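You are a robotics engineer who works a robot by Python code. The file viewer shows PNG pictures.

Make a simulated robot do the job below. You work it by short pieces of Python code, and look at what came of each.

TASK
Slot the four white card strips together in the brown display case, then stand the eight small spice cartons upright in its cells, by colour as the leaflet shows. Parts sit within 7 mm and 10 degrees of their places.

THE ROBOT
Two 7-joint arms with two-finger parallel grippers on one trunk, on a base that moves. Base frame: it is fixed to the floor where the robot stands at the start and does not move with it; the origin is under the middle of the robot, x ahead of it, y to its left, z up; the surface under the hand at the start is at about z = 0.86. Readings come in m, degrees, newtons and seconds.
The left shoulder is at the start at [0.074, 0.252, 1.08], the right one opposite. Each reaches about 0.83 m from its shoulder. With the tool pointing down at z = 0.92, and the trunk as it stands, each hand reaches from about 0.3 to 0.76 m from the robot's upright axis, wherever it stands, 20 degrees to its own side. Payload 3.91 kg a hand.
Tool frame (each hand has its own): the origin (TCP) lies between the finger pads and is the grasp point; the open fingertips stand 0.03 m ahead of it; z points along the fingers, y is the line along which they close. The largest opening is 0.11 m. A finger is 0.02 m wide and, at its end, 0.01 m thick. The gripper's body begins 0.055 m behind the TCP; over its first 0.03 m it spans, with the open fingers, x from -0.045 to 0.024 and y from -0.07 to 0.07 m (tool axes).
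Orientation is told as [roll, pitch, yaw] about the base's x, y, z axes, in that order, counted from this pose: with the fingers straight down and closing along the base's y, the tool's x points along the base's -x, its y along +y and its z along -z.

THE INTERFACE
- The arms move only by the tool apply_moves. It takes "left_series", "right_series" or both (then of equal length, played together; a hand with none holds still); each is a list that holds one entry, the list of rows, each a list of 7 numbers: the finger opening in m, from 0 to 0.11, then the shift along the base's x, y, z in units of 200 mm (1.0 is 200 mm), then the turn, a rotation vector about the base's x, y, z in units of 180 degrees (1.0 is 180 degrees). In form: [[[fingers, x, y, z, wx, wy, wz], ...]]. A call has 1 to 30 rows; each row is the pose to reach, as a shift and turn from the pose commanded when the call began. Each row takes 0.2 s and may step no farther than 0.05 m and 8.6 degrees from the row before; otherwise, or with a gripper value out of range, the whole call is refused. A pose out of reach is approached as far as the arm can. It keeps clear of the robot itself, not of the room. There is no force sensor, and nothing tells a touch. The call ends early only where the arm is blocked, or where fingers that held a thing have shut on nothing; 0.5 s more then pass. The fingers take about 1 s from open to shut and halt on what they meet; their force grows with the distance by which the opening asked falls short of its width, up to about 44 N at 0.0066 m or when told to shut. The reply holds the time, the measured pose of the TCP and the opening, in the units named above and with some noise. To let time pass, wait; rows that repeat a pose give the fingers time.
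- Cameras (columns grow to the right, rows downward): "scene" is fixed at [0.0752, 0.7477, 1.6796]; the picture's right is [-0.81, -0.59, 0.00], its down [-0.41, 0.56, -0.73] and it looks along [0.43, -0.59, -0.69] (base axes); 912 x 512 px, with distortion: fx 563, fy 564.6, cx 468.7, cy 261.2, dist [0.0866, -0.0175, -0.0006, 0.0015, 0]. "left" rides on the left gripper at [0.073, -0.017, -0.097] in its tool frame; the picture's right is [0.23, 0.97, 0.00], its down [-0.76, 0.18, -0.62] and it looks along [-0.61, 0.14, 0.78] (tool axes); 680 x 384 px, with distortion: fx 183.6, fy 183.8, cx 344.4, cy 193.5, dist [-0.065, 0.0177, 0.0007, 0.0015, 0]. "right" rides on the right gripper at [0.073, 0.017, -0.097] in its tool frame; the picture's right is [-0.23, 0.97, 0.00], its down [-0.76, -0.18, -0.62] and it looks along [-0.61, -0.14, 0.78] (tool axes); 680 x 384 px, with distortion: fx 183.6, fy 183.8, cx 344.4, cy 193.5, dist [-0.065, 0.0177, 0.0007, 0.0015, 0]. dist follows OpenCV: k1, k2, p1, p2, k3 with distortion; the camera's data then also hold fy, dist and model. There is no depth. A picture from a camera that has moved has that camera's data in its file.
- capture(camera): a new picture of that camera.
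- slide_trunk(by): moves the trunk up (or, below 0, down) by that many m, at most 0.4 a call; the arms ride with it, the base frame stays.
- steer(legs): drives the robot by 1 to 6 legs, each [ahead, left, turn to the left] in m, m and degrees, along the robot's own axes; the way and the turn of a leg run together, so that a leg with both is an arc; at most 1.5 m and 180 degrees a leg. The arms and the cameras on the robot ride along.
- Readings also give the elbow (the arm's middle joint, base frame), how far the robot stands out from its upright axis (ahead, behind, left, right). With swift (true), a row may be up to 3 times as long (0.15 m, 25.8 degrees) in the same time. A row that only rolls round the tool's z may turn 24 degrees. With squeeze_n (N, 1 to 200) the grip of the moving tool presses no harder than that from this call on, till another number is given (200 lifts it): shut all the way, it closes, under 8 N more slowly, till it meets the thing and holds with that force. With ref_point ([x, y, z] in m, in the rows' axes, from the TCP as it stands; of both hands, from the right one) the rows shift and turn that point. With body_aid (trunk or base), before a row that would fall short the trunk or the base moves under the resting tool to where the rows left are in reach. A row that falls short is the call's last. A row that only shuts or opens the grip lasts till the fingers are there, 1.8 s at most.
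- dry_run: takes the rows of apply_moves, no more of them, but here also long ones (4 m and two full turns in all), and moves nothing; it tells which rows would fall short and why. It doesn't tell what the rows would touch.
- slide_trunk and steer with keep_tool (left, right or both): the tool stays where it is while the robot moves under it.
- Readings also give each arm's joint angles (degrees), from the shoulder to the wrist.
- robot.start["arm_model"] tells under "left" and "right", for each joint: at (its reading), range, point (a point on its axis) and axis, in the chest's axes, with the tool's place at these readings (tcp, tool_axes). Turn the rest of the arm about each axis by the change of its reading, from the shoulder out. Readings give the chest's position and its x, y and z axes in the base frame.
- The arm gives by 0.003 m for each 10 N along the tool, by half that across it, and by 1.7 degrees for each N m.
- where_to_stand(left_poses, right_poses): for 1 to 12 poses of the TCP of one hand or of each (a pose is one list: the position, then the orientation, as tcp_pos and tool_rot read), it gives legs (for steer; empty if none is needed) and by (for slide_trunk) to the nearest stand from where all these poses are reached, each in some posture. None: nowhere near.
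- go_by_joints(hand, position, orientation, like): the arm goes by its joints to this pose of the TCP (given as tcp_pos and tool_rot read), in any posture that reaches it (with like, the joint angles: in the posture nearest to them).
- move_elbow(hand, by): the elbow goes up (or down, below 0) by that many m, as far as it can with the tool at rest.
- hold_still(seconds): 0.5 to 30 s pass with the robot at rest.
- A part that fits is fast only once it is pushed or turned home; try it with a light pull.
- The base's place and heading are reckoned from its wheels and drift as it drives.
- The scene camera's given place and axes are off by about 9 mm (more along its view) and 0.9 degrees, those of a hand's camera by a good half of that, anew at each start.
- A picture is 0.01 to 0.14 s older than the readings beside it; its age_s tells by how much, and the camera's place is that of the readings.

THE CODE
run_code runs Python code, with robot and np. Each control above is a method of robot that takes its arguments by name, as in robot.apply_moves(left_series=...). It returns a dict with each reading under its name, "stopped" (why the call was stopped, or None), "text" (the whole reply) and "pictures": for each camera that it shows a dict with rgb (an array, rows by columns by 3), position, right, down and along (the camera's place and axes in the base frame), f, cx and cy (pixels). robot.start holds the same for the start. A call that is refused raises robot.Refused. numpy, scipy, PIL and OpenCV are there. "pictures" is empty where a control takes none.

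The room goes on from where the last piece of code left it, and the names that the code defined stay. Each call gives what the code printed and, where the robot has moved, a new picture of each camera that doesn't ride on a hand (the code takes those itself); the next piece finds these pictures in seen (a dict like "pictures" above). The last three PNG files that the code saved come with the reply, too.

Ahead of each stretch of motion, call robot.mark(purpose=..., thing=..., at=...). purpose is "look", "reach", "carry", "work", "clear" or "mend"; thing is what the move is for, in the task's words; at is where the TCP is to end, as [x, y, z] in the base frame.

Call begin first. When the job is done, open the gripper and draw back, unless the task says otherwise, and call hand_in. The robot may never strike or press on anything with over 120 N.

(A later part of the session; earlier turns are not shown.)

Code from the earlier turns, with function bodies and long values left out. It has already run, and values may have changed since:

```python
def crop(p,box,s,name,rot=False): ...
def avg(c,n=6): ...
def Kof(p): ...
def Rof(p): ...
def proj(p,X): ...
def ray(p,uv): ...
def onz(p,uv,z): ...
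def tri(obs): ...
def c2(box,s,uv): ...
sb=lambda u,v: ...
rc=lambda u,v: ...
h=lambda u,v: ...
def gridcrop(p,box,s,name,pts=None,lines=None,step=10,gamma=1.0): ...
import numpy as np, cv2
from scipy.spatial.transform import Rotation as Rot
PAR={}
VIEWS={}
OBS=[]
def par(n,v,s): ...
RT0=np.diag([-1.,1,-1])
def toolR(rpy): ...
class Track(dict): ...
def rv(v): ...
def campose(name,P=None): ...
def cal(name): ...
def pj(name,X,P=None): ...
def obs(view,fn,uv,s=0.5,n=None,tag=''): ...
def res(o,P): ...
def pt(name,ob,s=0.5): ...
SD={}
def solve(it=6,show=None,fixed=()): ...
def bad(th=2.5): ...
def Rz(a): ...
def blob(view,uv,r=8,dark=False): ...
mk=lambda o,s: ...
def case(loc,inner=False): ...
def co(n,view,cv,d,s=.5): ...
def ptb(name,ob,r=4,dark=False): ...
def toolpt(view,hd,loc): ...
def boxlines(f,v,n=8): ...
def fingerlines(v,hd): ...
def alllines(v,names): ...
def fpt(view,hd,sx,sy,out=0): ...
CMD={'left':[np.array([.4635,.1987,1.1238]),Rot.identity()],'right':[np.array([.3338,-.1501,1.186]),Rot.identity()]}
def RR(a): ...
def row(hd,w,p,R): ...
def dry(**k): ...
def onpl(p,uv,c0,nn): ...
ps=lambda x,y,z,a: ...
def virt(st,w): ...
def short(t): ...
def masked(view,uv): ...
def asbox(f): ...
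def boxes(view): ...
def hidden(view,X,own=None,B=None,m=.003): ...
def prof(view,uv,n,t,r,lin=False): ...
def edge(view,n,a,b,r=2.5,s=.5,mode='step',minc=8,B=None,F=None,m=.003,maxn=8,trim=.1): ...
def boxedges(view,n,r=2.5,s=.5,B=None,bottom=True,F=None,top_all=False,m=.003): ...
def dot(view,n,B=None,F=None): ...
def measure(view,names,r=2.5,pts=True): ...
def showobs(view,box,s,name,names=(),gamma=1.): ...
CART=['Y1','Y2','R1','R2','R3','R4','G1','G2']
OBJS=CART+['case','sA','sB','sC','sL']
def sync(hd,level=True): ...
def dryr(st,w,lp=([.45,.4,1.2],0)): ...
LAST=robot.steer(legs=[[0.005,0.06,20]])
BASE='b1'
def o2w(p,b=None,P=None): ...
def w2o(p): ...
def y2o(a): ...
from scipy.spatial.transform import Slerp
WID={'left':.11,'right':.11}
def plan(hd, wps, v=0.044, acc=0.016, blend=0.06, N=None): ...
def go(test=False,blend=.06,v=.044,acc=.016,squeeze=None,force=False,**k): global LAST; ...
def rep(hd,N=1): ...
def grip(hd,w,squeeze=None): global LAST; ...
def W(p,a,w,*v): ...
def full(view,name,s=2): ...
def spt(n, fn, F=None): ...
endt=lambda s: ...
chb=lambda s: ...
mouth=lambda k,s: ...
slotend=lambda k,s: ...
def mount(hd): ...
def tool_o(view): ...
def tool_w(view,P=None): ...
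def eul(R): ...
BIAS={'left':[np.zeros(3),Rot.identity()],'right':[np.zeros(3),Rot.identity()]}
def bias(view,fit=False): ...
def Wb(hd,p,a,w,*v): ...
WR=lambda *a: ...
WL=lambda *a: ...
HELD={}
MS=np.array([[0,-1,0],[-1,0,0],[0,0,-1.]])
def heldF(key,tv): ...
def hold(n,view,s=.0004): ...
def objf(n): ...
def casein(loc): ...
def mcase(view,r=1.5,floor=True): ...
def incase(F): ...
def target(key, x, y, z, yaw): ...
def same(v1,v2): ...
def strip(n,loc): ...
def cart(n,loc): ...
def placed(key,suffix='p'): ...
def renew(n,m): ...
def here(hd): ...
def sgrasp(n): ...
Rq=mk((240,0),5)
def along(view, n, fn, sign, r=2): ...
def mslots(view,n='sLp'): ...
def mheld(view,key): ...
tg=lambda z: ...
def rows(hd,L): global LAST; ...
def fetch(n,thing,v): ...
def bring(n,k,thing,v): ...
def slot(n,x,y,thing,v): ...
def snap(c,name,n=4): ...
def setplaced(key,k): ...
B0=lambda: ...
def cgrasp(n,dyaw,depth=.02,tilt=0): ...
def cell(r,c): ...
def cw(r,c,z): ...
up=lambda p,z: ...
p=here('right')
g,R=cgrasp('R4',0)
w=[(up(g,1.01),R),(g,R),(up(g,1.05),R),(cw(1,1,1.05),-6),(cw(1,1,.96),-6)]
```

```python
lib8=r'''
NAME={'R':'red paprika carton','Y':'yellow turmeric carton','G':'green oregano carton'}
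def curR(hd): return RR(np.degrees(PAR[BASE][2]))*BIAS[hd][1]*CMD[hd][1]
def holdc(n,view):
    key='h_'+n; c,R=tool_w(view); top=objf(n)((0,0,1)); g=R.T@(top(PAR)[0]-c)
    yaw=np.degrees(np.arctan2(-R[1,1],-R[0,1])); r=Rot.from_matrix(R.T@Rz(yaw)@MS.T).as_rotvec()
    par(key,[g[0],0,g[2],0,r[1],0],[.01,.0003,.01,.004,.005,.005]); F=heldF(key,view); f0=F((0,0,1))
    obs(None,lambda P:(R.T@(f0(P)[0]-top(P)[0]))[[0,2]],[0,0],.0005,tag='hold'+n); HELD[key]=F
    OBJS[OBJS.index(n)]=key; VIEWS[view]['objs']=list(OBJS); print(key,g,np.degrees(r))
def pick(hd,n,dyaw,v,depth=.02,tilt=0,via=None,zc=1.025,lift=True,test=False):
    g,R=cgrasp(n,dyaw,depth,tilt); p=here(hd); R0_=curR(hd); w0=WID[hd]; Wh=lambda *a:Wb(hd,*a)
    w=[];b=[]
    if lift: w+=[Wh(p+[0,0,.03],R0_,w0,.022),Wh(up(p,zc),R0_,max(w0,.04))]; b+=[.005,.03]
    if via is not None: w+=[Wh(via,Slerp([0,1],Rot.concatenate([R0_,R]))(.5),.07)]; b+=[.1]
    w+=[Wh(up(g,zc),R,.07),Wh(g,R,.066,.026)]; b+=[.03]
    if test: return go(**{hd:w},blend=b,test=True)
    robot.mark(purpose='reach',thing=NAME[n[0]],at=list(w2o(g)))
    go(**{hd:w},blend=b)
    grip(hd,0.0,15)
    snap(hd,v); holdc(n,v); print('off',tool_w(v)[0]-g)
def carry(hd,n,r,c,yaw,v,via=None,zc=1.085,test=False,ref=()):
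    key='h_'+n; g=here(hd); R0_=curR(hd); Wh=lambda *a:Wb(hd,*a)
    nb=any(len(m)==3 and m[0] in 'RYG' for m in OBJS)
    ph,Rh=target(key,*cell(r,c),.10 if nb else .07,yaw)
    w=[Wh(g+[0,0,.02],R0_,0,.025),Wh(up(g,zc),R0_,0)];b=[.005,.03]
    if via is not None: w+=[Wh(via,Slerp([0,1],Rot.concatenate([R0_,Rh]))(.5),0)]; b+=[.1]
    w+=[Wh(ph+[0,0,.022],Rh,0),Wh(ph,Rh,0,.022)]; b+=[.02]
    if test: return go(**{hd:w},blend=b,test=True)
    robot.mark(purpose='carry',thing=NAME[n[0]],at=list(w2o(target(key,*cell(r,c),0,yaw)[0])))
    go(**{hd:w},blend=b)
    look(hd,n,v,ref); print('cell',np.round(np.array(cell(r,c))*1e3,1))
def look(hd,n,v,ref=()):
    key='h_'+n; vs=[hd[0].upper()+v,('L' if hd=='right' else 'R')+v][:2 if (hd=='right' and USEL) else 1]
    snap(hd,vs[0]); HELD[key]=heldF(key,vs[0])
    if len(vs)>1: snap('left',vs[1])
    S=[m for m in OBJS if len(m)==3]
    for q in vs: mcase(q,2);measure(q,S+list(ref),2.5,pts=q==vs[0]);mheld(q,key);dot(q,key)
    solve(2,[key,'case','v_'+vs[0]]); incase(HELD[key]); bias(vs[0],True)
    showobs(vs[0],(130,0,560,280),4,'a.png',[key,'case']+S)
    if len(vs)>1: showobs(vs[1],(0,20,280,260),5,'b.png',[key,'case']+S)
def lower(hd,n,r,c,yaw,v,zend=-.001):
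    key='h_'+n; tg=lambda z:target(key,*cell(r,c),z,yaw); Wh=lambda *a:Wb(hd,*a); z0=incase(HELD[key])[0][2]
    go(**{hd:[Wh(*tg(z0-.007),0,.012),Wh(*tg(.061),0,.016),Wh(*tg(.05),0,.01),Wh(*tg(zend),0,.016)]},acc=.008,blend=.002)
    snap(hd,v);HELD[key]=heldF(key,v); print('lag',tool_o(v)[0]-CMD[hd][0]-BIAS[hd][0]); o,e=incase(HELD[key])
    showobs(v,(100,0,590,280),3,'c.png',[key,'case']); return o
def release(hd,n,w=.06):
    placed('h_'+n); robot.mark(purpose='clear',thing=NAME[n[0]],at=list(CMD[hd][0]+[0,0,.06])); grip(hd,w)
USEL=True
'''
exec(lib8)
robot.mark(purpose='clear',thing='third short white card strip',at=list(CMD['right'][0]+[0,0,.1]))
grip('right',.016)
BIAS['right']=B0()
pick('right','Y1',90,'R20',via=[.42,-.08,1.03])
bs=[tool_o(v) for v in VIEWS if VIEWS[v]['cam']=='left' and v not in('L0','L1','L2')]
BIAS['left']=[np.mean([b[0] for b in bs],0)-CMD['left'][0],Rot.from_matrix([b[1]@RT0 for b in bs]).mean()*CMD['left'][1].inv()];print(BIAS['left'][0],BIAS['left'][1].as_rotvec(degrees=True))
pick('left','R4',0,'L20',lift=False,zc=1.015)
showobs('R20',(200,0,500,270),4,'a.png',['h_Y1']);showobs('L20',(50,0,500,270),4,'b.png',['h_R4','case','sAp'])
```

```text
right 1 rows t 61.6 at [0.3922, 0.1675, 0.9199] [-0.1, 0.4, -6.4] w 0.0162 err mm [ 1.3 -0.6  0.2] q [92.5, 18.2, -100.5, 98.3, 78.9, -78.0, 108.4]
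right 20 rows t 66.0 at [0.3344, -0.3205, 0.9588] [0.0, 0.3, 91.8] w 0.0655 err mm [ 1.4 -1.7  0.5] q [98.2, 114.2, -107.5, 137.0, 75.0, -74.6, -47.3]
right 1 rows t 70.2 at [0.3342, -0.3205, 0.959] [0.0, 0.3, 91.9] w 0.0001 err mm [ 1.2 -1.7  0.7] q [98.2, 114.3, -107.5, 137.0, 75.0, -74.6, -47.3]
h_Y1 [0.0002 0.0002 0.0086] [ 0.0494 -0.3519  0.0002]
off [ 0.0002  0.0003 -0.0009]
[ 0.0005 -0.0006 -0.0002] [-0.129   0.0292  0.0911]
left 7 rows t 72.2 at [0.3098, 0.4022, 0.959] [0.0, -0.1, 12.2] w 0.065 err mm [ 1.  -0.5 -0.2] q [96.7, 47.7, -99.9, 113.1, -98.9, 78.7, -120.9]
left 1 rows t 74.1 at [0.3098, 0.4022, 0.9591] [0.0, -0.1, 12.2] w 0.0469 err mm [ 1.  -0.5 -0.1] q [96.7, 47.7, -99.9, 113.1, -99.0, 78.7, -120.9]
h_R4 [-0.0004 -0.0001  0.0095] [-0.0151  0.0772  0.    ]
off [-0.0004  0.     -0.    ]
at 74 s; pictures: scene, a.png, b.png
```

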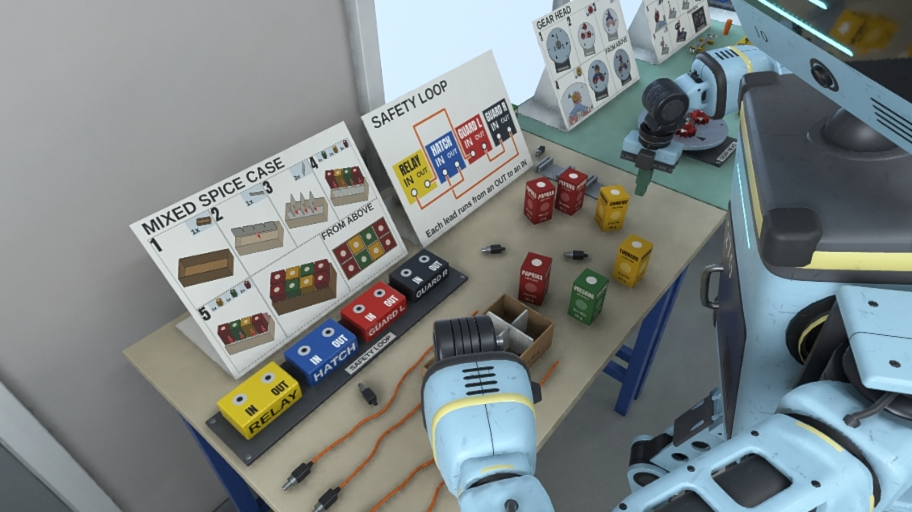

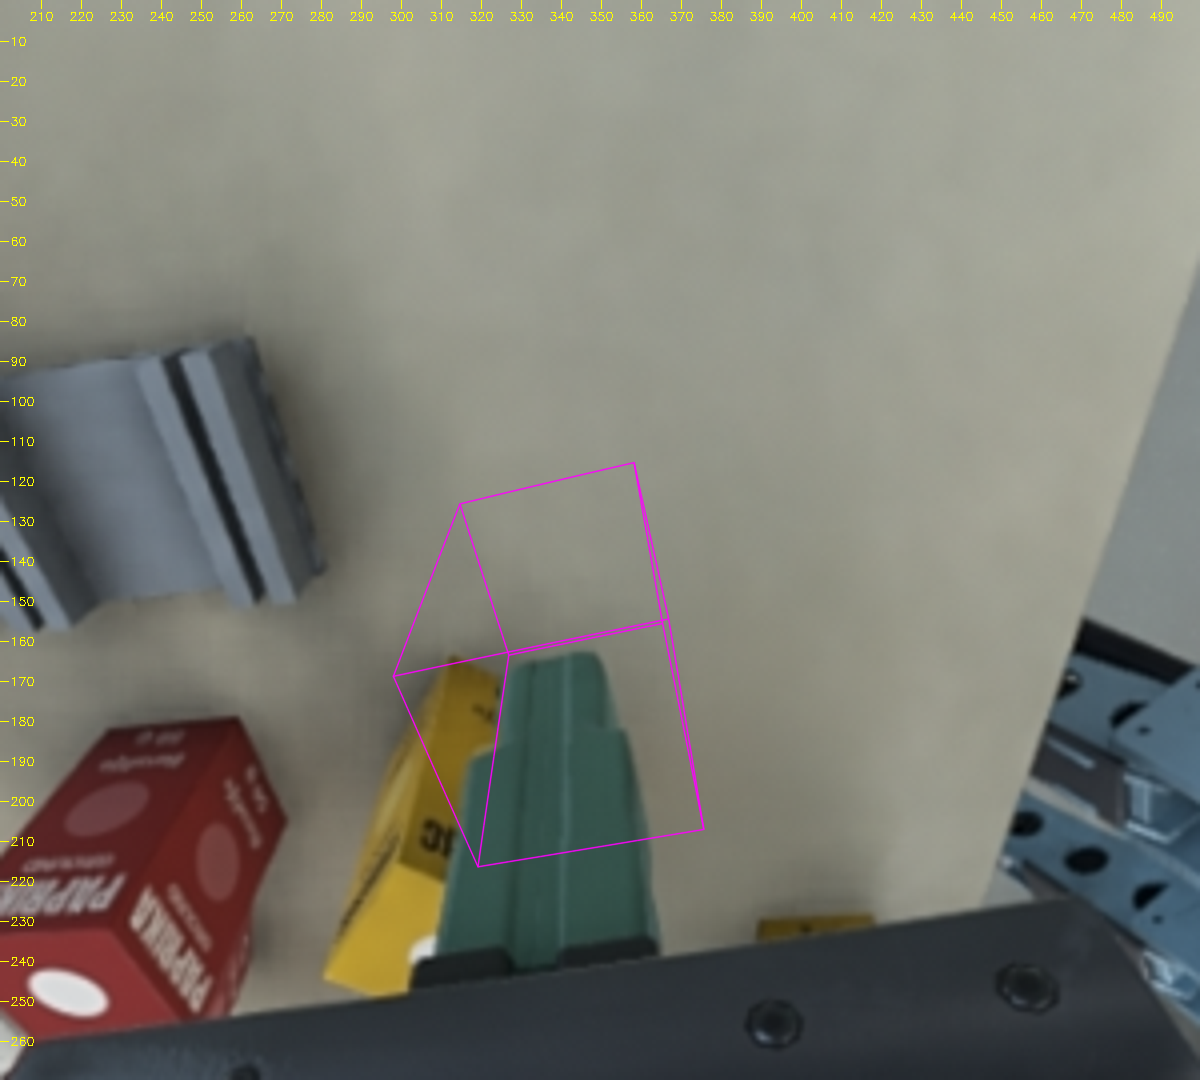

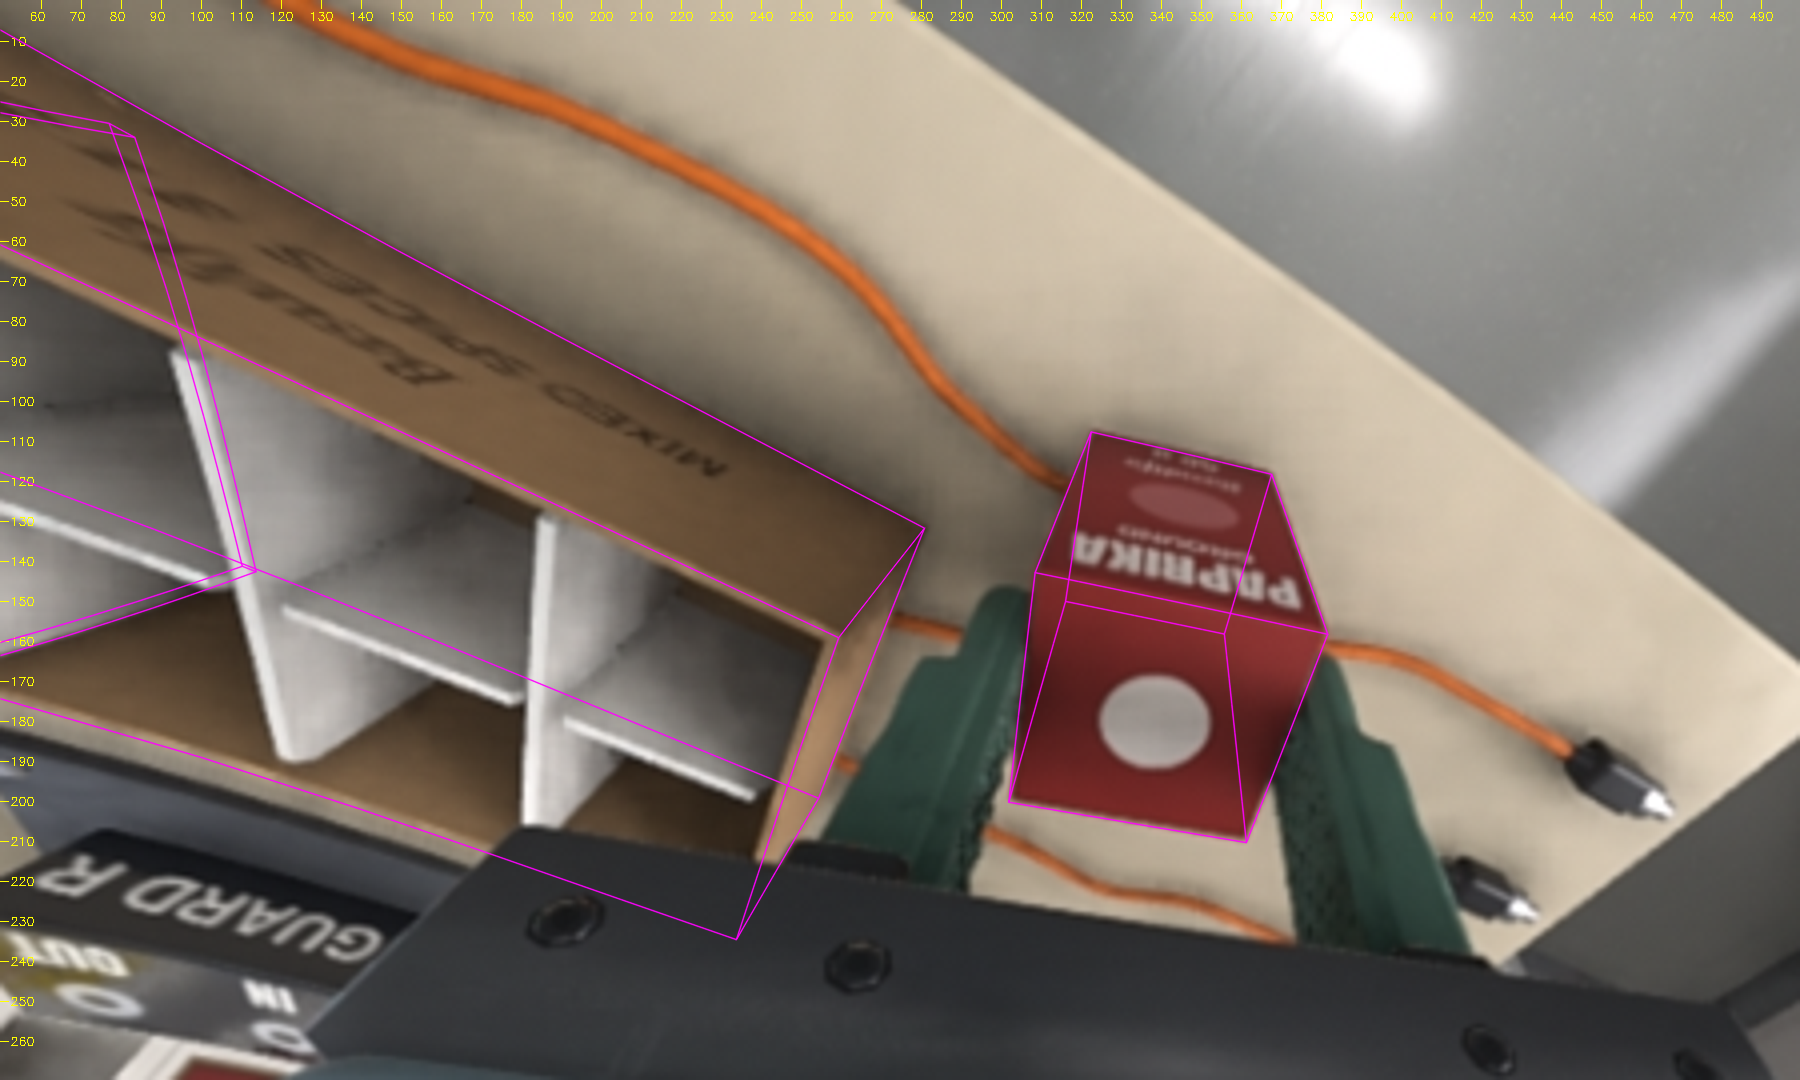

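```python
print(LAST['text'])
OBS[:]=[o for o in OBS if o['tag']!='holdY1']; OBJS[OBJS.index('h_Y1')]='Y3'; del PAR['h_Y1']
snap('scene','S20')
c=onz(cal('S20'),[blob('S20',(614,192),7)],.95)[0];print(c)
par('Y3',[c[0],c[1],-30],[.05,.05,40])
for v in('R20','L20'): VIEWS[v]['objs']=[n if n!='h_Y1' else 'Y3' for n in VIEWS[v]['objs']]
showobs('S20',(500,120,700,330),6,'a.png',['Y3','Y1','R1','R2','Y2','G1','R3']);showobs('R20',(150,100,450,280),5,'b.png',['Y3','R1'])
```

```text
time_s: 74.1
left_tcp_pos: [0.3098, 0.4022, 0.9591]
left_tool_rot: [0.0, -0.1, 12.2]
left_width: 0.0469
left_joint angles: [96.7, 47.7, -99.9, 113.1, -99.0, 78.7, -120.9]
left_elbow: [0.0815, 0.6006, 1.2135]
right_tcp_pos: [0.3342, -0.3205, 0.959]
right_tool_rot: [0.0, 0.3, 91.9]
right_width: 0.0001
right_joint angles: [98.0, 113.9, -107.8, 136.8, 74.8, -74.5, -47.2]
right_elbow: [0.1051, -0.5063, 1.2383]
left joints allow a turn about the tool's z of: [50.0, -290.0]
trunk travel left (down, up): [-0.494, 0.021]
robot x, y, heading: [-0.009, 0.0644, 19.8]
stands out: [0.46, 0.28, 0.547, 0.636]
chest position: [-0.0043, 0.0604, 1.2463]
chest axes: [[0.9199, 0.3321, -0.2085], [-0.3396, 0.9406, 0.0], [0.1961, 0.0708, 0.978]]
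[ 0.3731 -0.2633  0.95  ]
at 74 s; pictures: a.png, b.png
```

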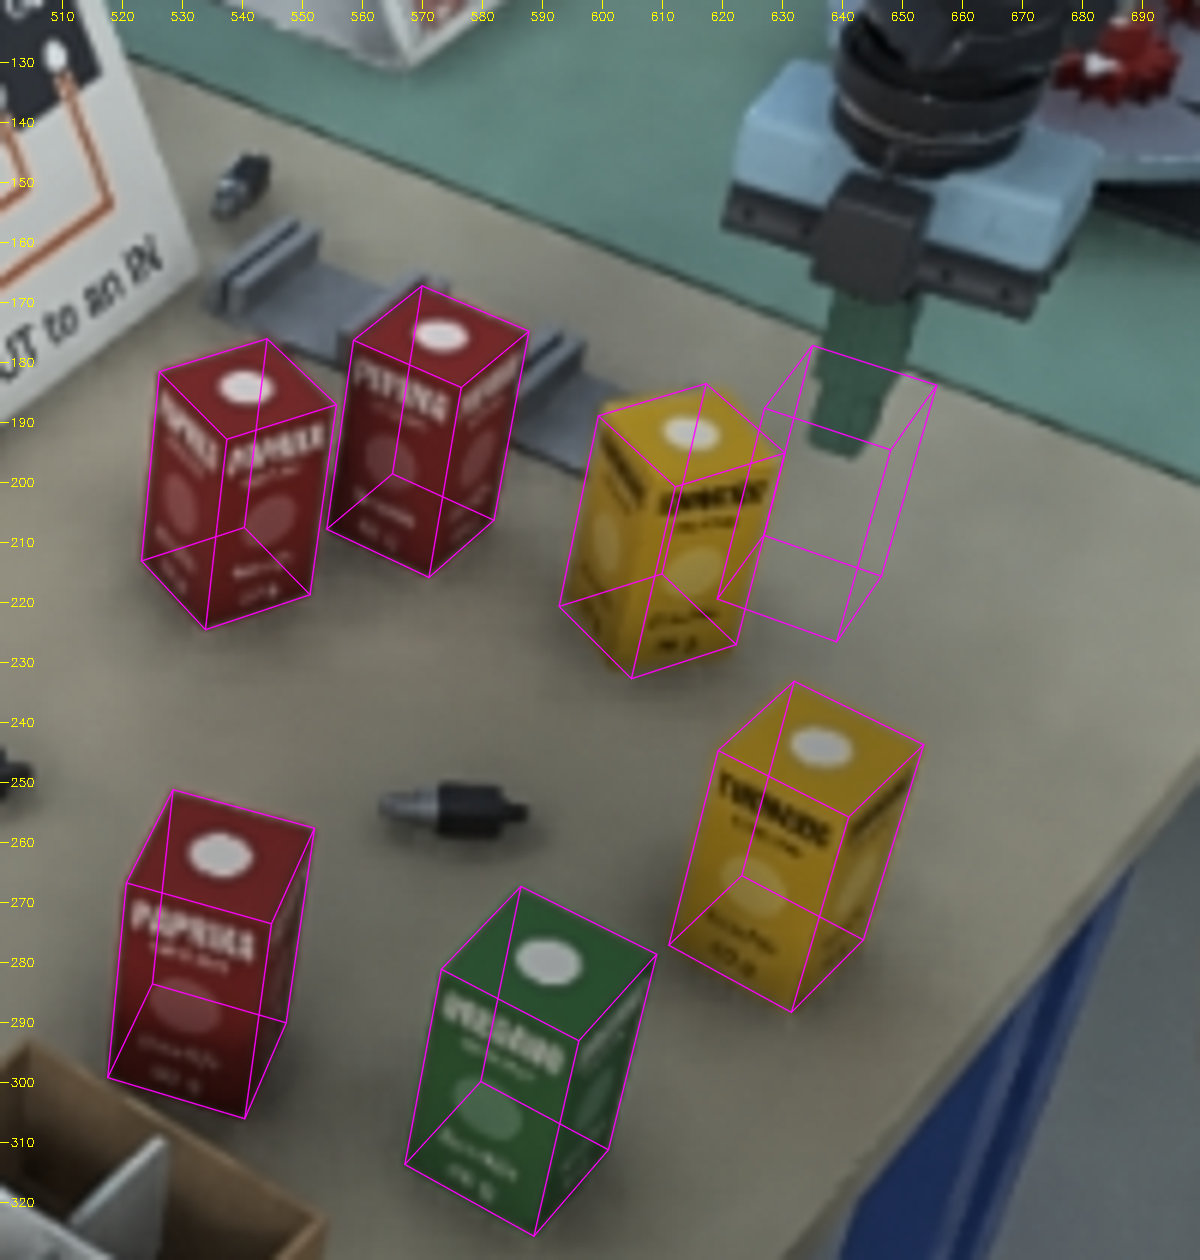

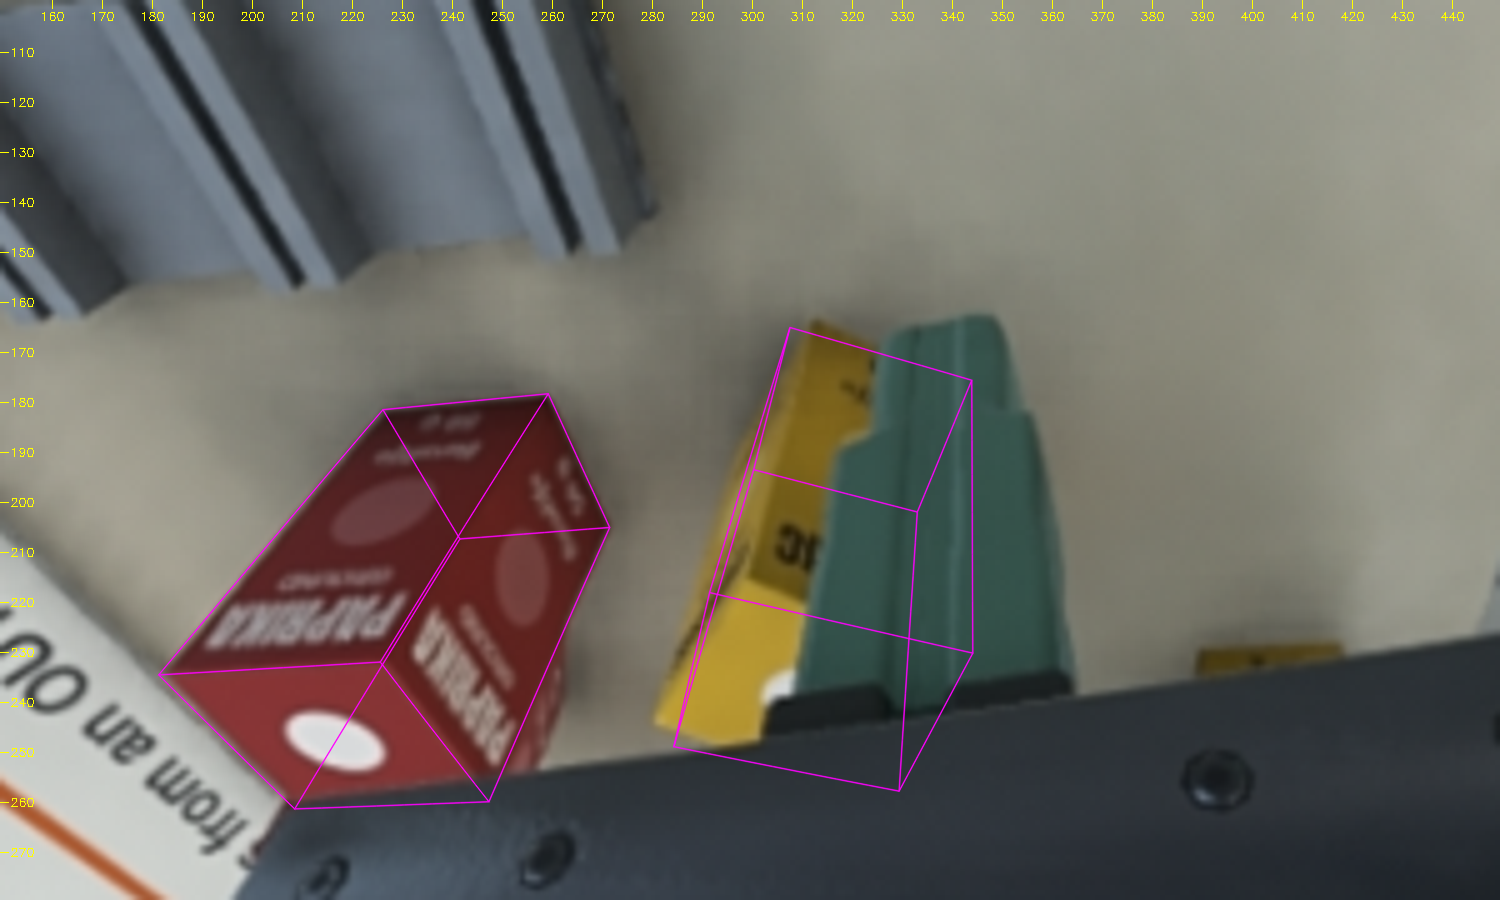

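```python
PAR['Y3'][2]=-40
for r in(3,1.5):
    measure('S20',['Y3'],r,pts=False);measure('R20',['Y3','R1'],r,pts=False); solve(2,['Y3'])
lib9=r'''
def seen_at(view,n):
    # how white is the picture where the lid's dot should be, against the lid round it
    F=objf(n); th=np.linspace(0,2*np.pi,16,endpoint=False); a=VIEWS[view]['flt'].min(2)
    g=lambda r:(lambda q:cv2.remap(a,q[None,:,0].astype(np.float32),q[None,:,1].astype(np.float32),cv2.INTER_LINEAR)[0])(pj(view,F(np.c_[r*np.cos(th),r*np.sin(th),th*0+1])(PAR)))
    return g(.27).min()-g(.58).max()
def over(hd,n,dyaw,v,depth=.02,tilt=0,via=None,zc=1.03,lift=True,purpose='reach',ref=(),test=False):
    g,R=cgrasp(n,dyaw,depth,tilt); p=here(hd); R0_=curR(hd); w0=WID[hd]; Wh=lambda *a:Wb(hd,*a)
    w=[];b=[]
    if lift: w+=[Wh(p+[0,0,.025],R0_,max(w0,.03),.022),Wh(up(p,zc),R0_,max(w0,.06))]; b+=[.005,.03]
    if via is not None: w+=[Wh(via,Slerp([0,1],Rot.concatenate([R0_,R]))(.5),.07)]; b+=[.1]
    w+=[Wh(up(g,zc),R,.07),Wh(g+[0,0,depth+.016],R,.07,.026)]; b+=[.025]
    if test: return go(**{hd:w},blend=b,test=True)
    robot.mark(purpose=purpose,thing=NAME[n[0]],at=list(w2o(g)))
    go(**{hd:w},blend=b)
    snap(hd,v); s=seen_at(v,n); print('dot contrast',s); showobs(v,(190,20,490,270),3,'a.png',[n])
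    assert s>15,'carton not where expected'
    measure(v,[n]+list(ref),2.5); solve(2,[n]); bias(v,True)
def take(hd,n,dyaw,v,depth=.02,tilt=0):
    g,R=cgrasp(n,dyaw,depth,tilt)
    go(**{hd:[Wb(hd,g,R,.062,.02)]},acc=.012)
    snap(hd,v+'o',1); s=seen_at(v+'o',n); print('dot contrast',s)
    if s<10: showobs(v+'o',(190,20,490,270),3,'b.png',[n]); raise RuntimeError('carton not between the fingers')
    grip(hd,0.0,18)
    snap(hd,v); showobs(v,(190,20,490,270),3,'b.png',[n]); assert .042<LAST[hd+'_width']<.051
    holdc(n,v); mheld(v,'h_'+n); dot(v,'h_'+n)
'''
exec(lib9)
over('right','Y3',90,'R21',zc=1.01,purpose='mend',ref=['R1'])
take('right','Y3',90,'R22')
```

```text
S20 {'Y3': 124}
R20 {'Y3': 2, 'R1': 29}
cost/n 0.28 3503
Y3 [  0.3733  -0.2638 -44.5061] +- [0.0006 0.0006 1.4372]
S20 {'Y3': 125}
R20 {'Y3': 2, 'R1': 29}
cost/n 0.28 3504
Y3 [  0.3733  -0.2637 -43.4989] +- [0.0006 0.0006 1.5384]
right 11 rows t 76.7 at [0.3708, -0.2648, 0.9956] [-0.1, 0.2, 46.1] w 0.0681 err mm [-0.6 -0.1  1.3] q [100.9, 102.1, -101.2, 136.6, 81.1, -81.5, 8.9]
dot contrast 124.788086
R21 {'Y3': 141, 'R1': 10, 'pts': 0}
cost/n 0.28 3557
Y3 [  0.3732  -0.2636 -43.1101] +- [0.0005 0.0004 0.5414]
bias right [ 0.1 -0.3  0.3] [-0.17  0.24 -0.05]
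right 4 rows t 78.0 at [0.3728, -0.2654, 0.9598] [0.0, -0.2, 46.7] w 0.062 err mm [ 1.2 -0.4  1. ] q [96.8, 100.7, -105.1, 134.8, 75.9, -74.7, 9.1]
dot contrast 128.88086
right 1 rows t 79.1 at [0.3729, -0.2654, 0.9596] [-0.2, -0.3, 46.6] w 0.0468 err mm [ 1.3 -0.4  0.8] q [96.8, 100.7, -105.1, 134.8, 75.8, -74.7, 9.1]
h_Y3 [-0.0013  0.0005  0.0108] [-0.0742  0.2933  0.0002]
R22 h_Y3 34
at 79 s; pictures: scene, a.png, b.png
```

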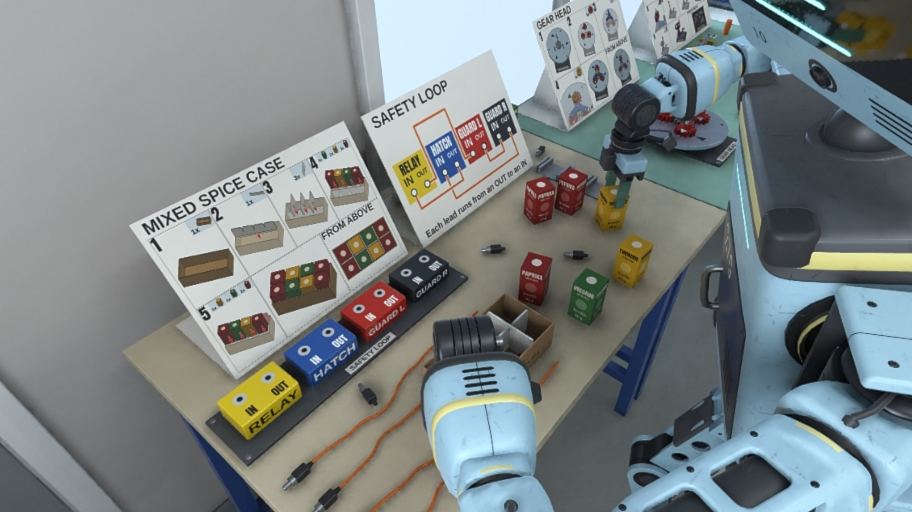

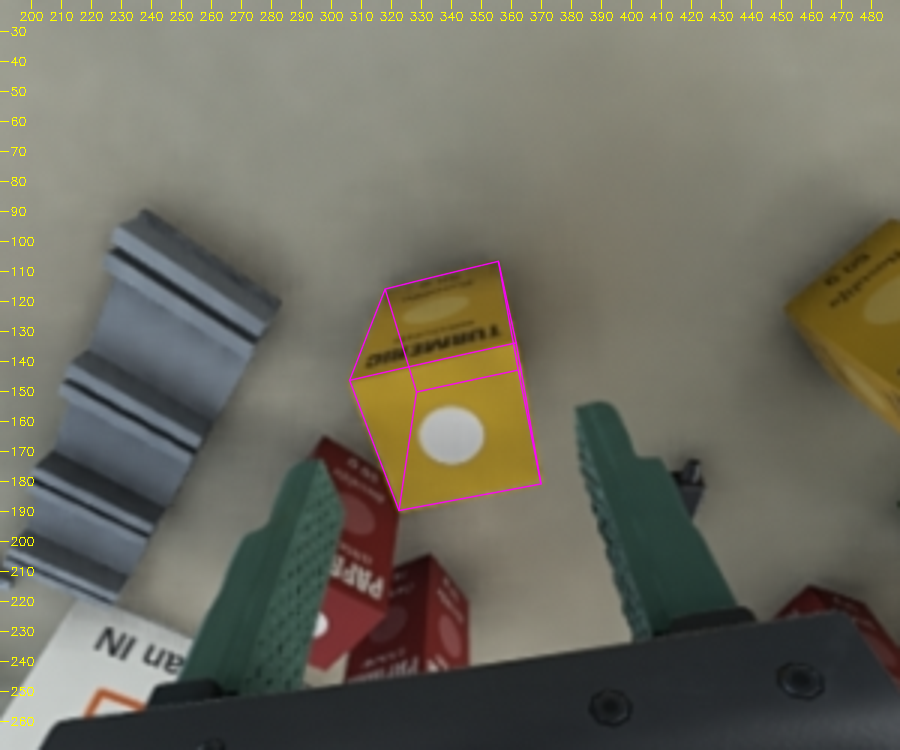

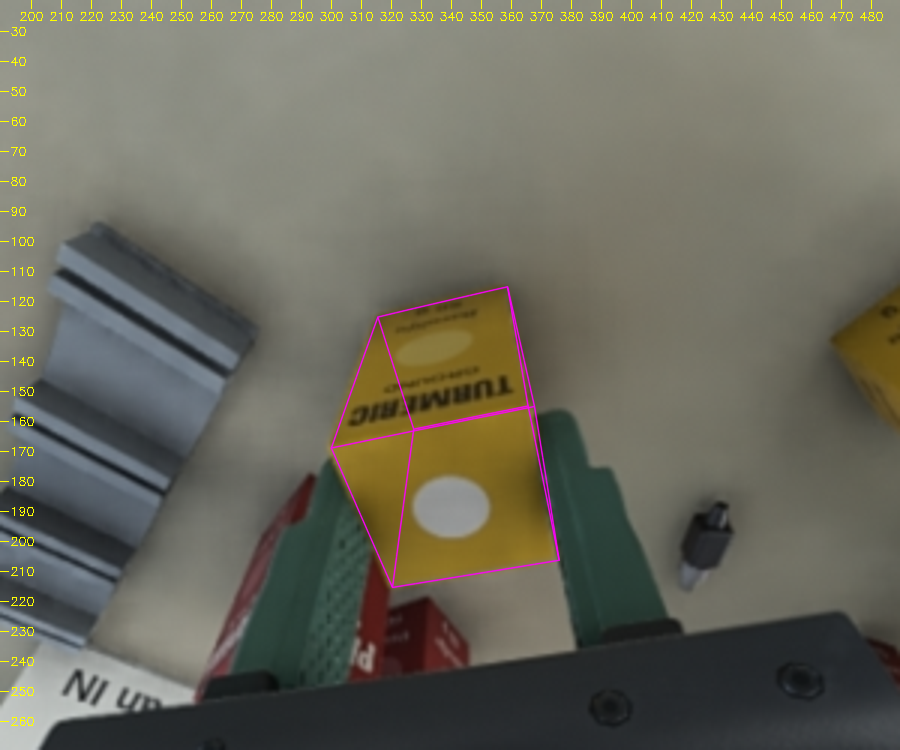

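```python
mheld('L20','h_R4');dot('L20','h_R4');mcase('L20',2)
carry('left','R4',1,1,-90,'23',zc=1.065)
```

```text
L20 h_R4 36
L20 case [8, 6, 7, 4, 3, 0, 0, 0, 0, 0, 0, 2]
left 9 rows t 81.3 at [0.4129, 0.3034, 1.0324] [0.4, -0.2, -6.5] w 0.0469 err mm [ 0.2 -0.3 -0.6] q [103.0, 23.9, -94.1, 92.9, -89.9, 86.3, -137.2]
L23 case [9, 0, 8, 0, 0, 3, 9, 3, 6, 3, 2]
L23 {'sAp': 8, 'sBp': 4, 'sCp': 8, 'sLq': 8, 'pts': 0}
L23 h_R4 34
cost/n 0.29 3770
h_R4 [-0.0002  0.      0.0097  0.0015  0.0037  0.003 ] +- [0.0005 0.0002 0.0017 0.0027 0.0029 0.0042]
case [ 0.3759  0.2263 -6.0062] +- [0.0004 0.0003 0.0652]
v_L23 [-0.0001  0.0006  0.0005 -0.0004 -0.0014 -0.0003] +- [0.0004 0.0004 0.0004 0.0014 0.0012 0.0013]
bottom centre in case mm [28.2 81.2 69.4] angles [ -0.01   0.33 -90.45]
bias left [ 0.9 -2.1 -0.6] [ 0.27 -0.14 -0.19]
cell [27.8 82.1]
at 81 s; pictures: scene, a.png
```

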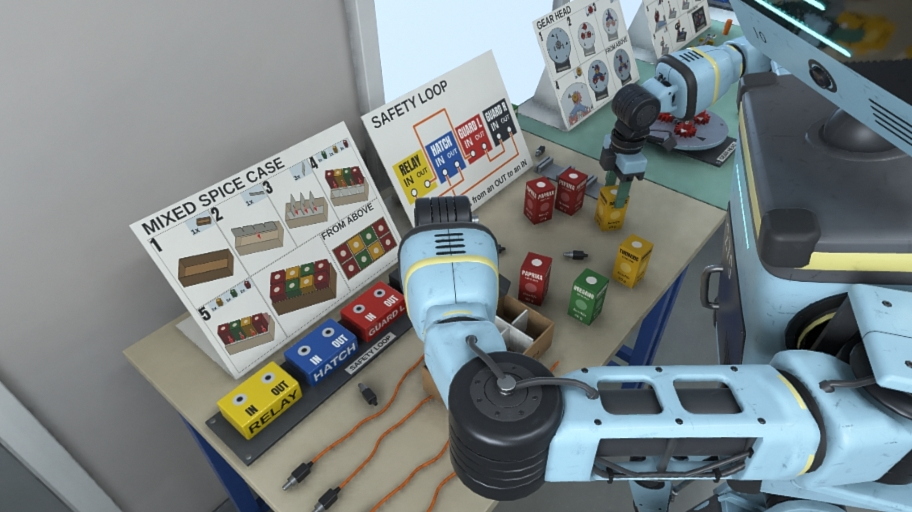

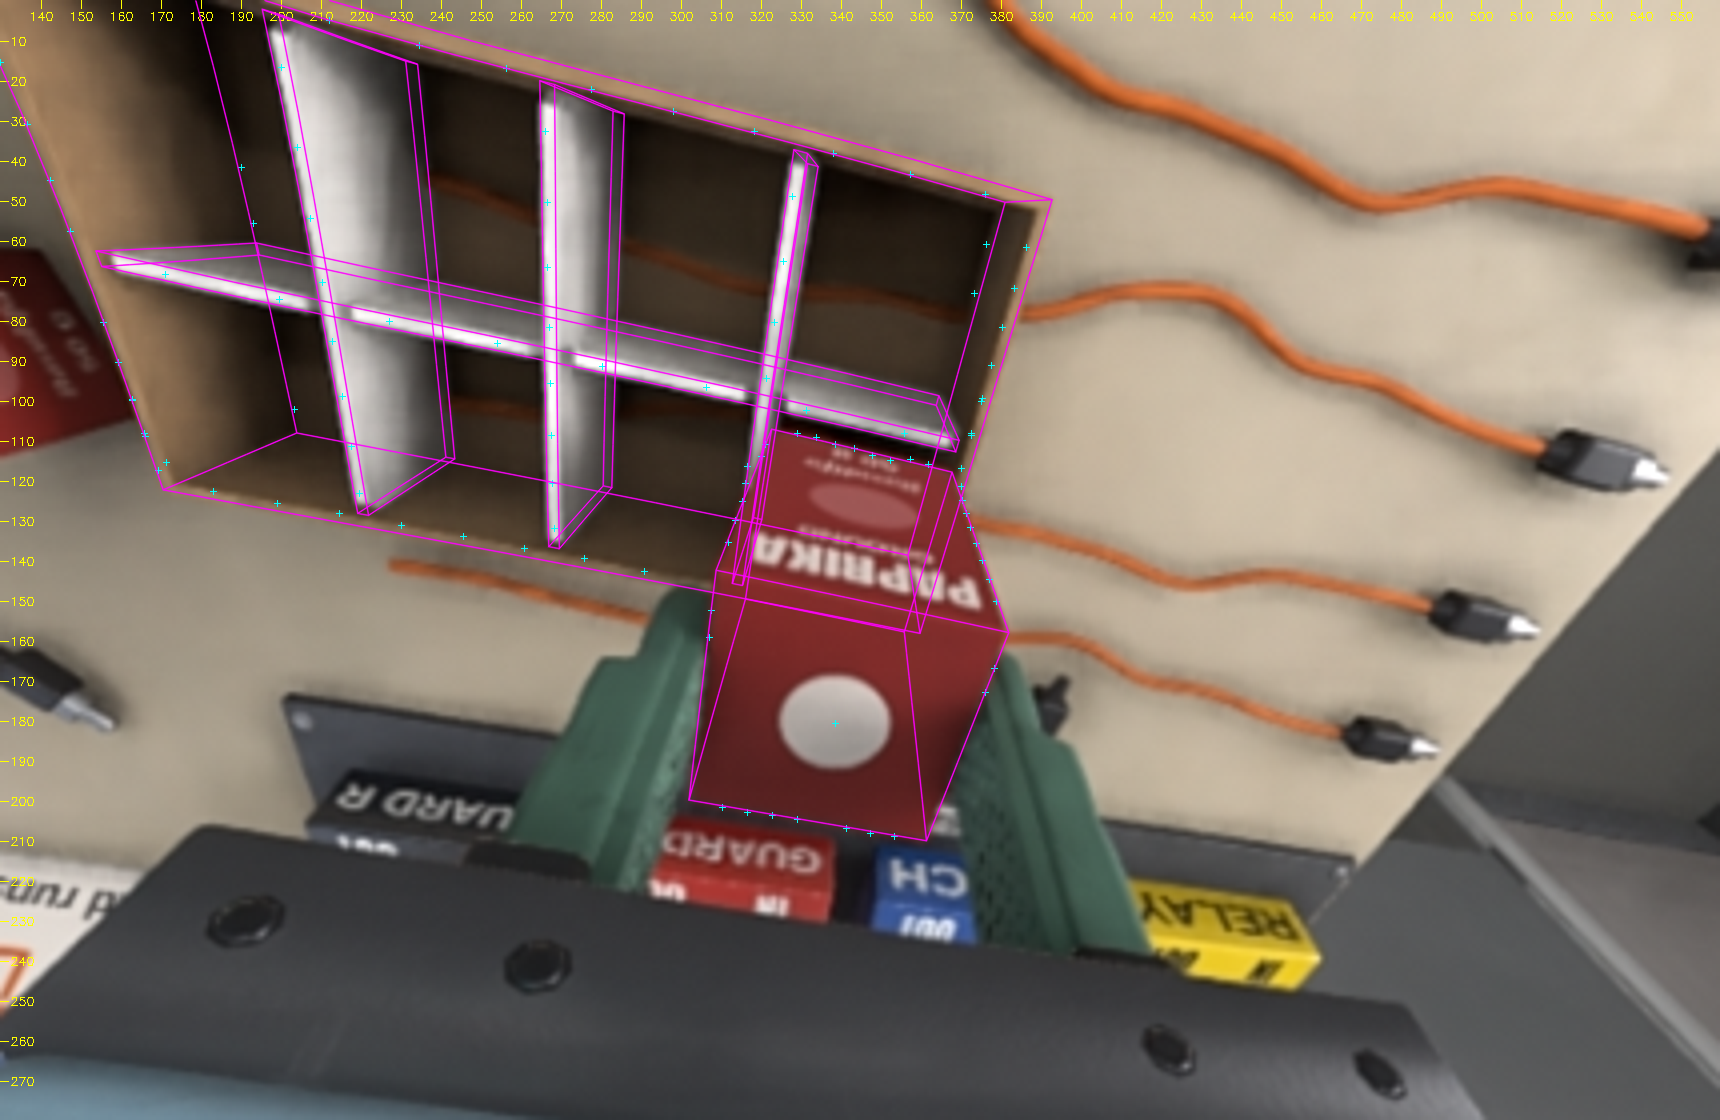

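```python
o=lower('left','R4',1,1,-90,'L24'); assert o[2]<.0025
release('left','R4')
p=here('left')
robot.mark(purpose='clear',thing=NAME['R'],at=list(w2o([.32,.52,1.04])))
go(left=[WL(p+[0,0,.025],-6,.06,.022),WL(up(p,1.035),-6,.06),WL([.32,.52,1.04],-5,.06)],blend=[.005,.03])
BIAS['right']=B0()
carry('right','Y3',1,2,0,'25',via=[.42,0,1.09])
```

```text
bottom centre in case mm [28.2 81.2 69.4] angles [ -0.01   0.33 -90.45]
left 7 rows t 83.0 at [0.4124, 0.3036, 0.9634] [-0.3, -0.1, -6.0] w 0.0469 err mm [ 0.  -1.6  0.8] q [97.2, 23.6, -98.2, 91.1, -94.6, 79.7, -137.5]
lag [-0.0021  0.002   0.0008]
bottom centre in case mm [25.1 83.4 -0.2] angles [ -0.22  -0.3  -89.8 ]
left 1 rows t 83.5 at [0.4114, 0.3038, 0.9628] [-0.2, -0.1, -6.0] w 0.0601 err mm [-1.  -1.4  0.2] q [97.2, 23.6, -98.3, 91.1, -94.8, 79.6, -137.5]
left 10 rows t 86.0 at [0.3203, 0.5182, 1.0413] [-0.1, 0.0, -5.0] w 0.0601 err mm [-1.3 -2.5  0.7] q [103.9, 57.4, -94.2, 102.4, -89.4, 87.1, -159.8]
right 18 rows t 90.3 at [0.4073, 0.2478, 1.0646] [-0.2, -0.2, 83.8] w 0.0466 err mm [ 0.3 -0.2  1.5] q [105.6, 6.0, -92.2, 83.5, 93.4, -88.6, 13.4]
R25 case [9, 3, 5, 7, 7, 3, 0, 0, 0, 0, 0, 0]
R25 {'R4p': 0, 'sAp': 8, 'sBp': 4, 'sCp': 8, 'sLq': 3, 'pts': 15}
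R25 h_Y3 33
L25 case [5, 6, 8, 2, 2, 0, 4, 2, 0, 6, 12, 7]
L25 {'R4p': 5, 'sAp': 6, 'sBp': 4, 'sCp': 6, 'sLq': 6}
L25 h_Y3 25
cost/n 0.31 3998
h_Y3 [-0.0008 -0.      0.0106 -0.0027  0.0086  0.0021] +- [0.0004 0.0001 0.0017 0.0026 0.0029 0.0041]
case [ 0.3759  0.2263 -6.0062] +- [0.0004 0.0003 0.0646]
v_R25 [ 0.0002 -0.     -0.0002  0.0005  0.0013  0.0007] +- [0.0003 0.0004 0.0003 0.0011 0.0009 0.0008]
bottom centre in case mm [ 27.7  26.1 100.6] angles [-0.43  0.14  0.03]
bias right [ 0.4 -0.7  1.4] [-0.26  0.08  0.12]
cell [27.8 26.7]
at 90 s; pictures: scene, c.png, a.png, b.png
```

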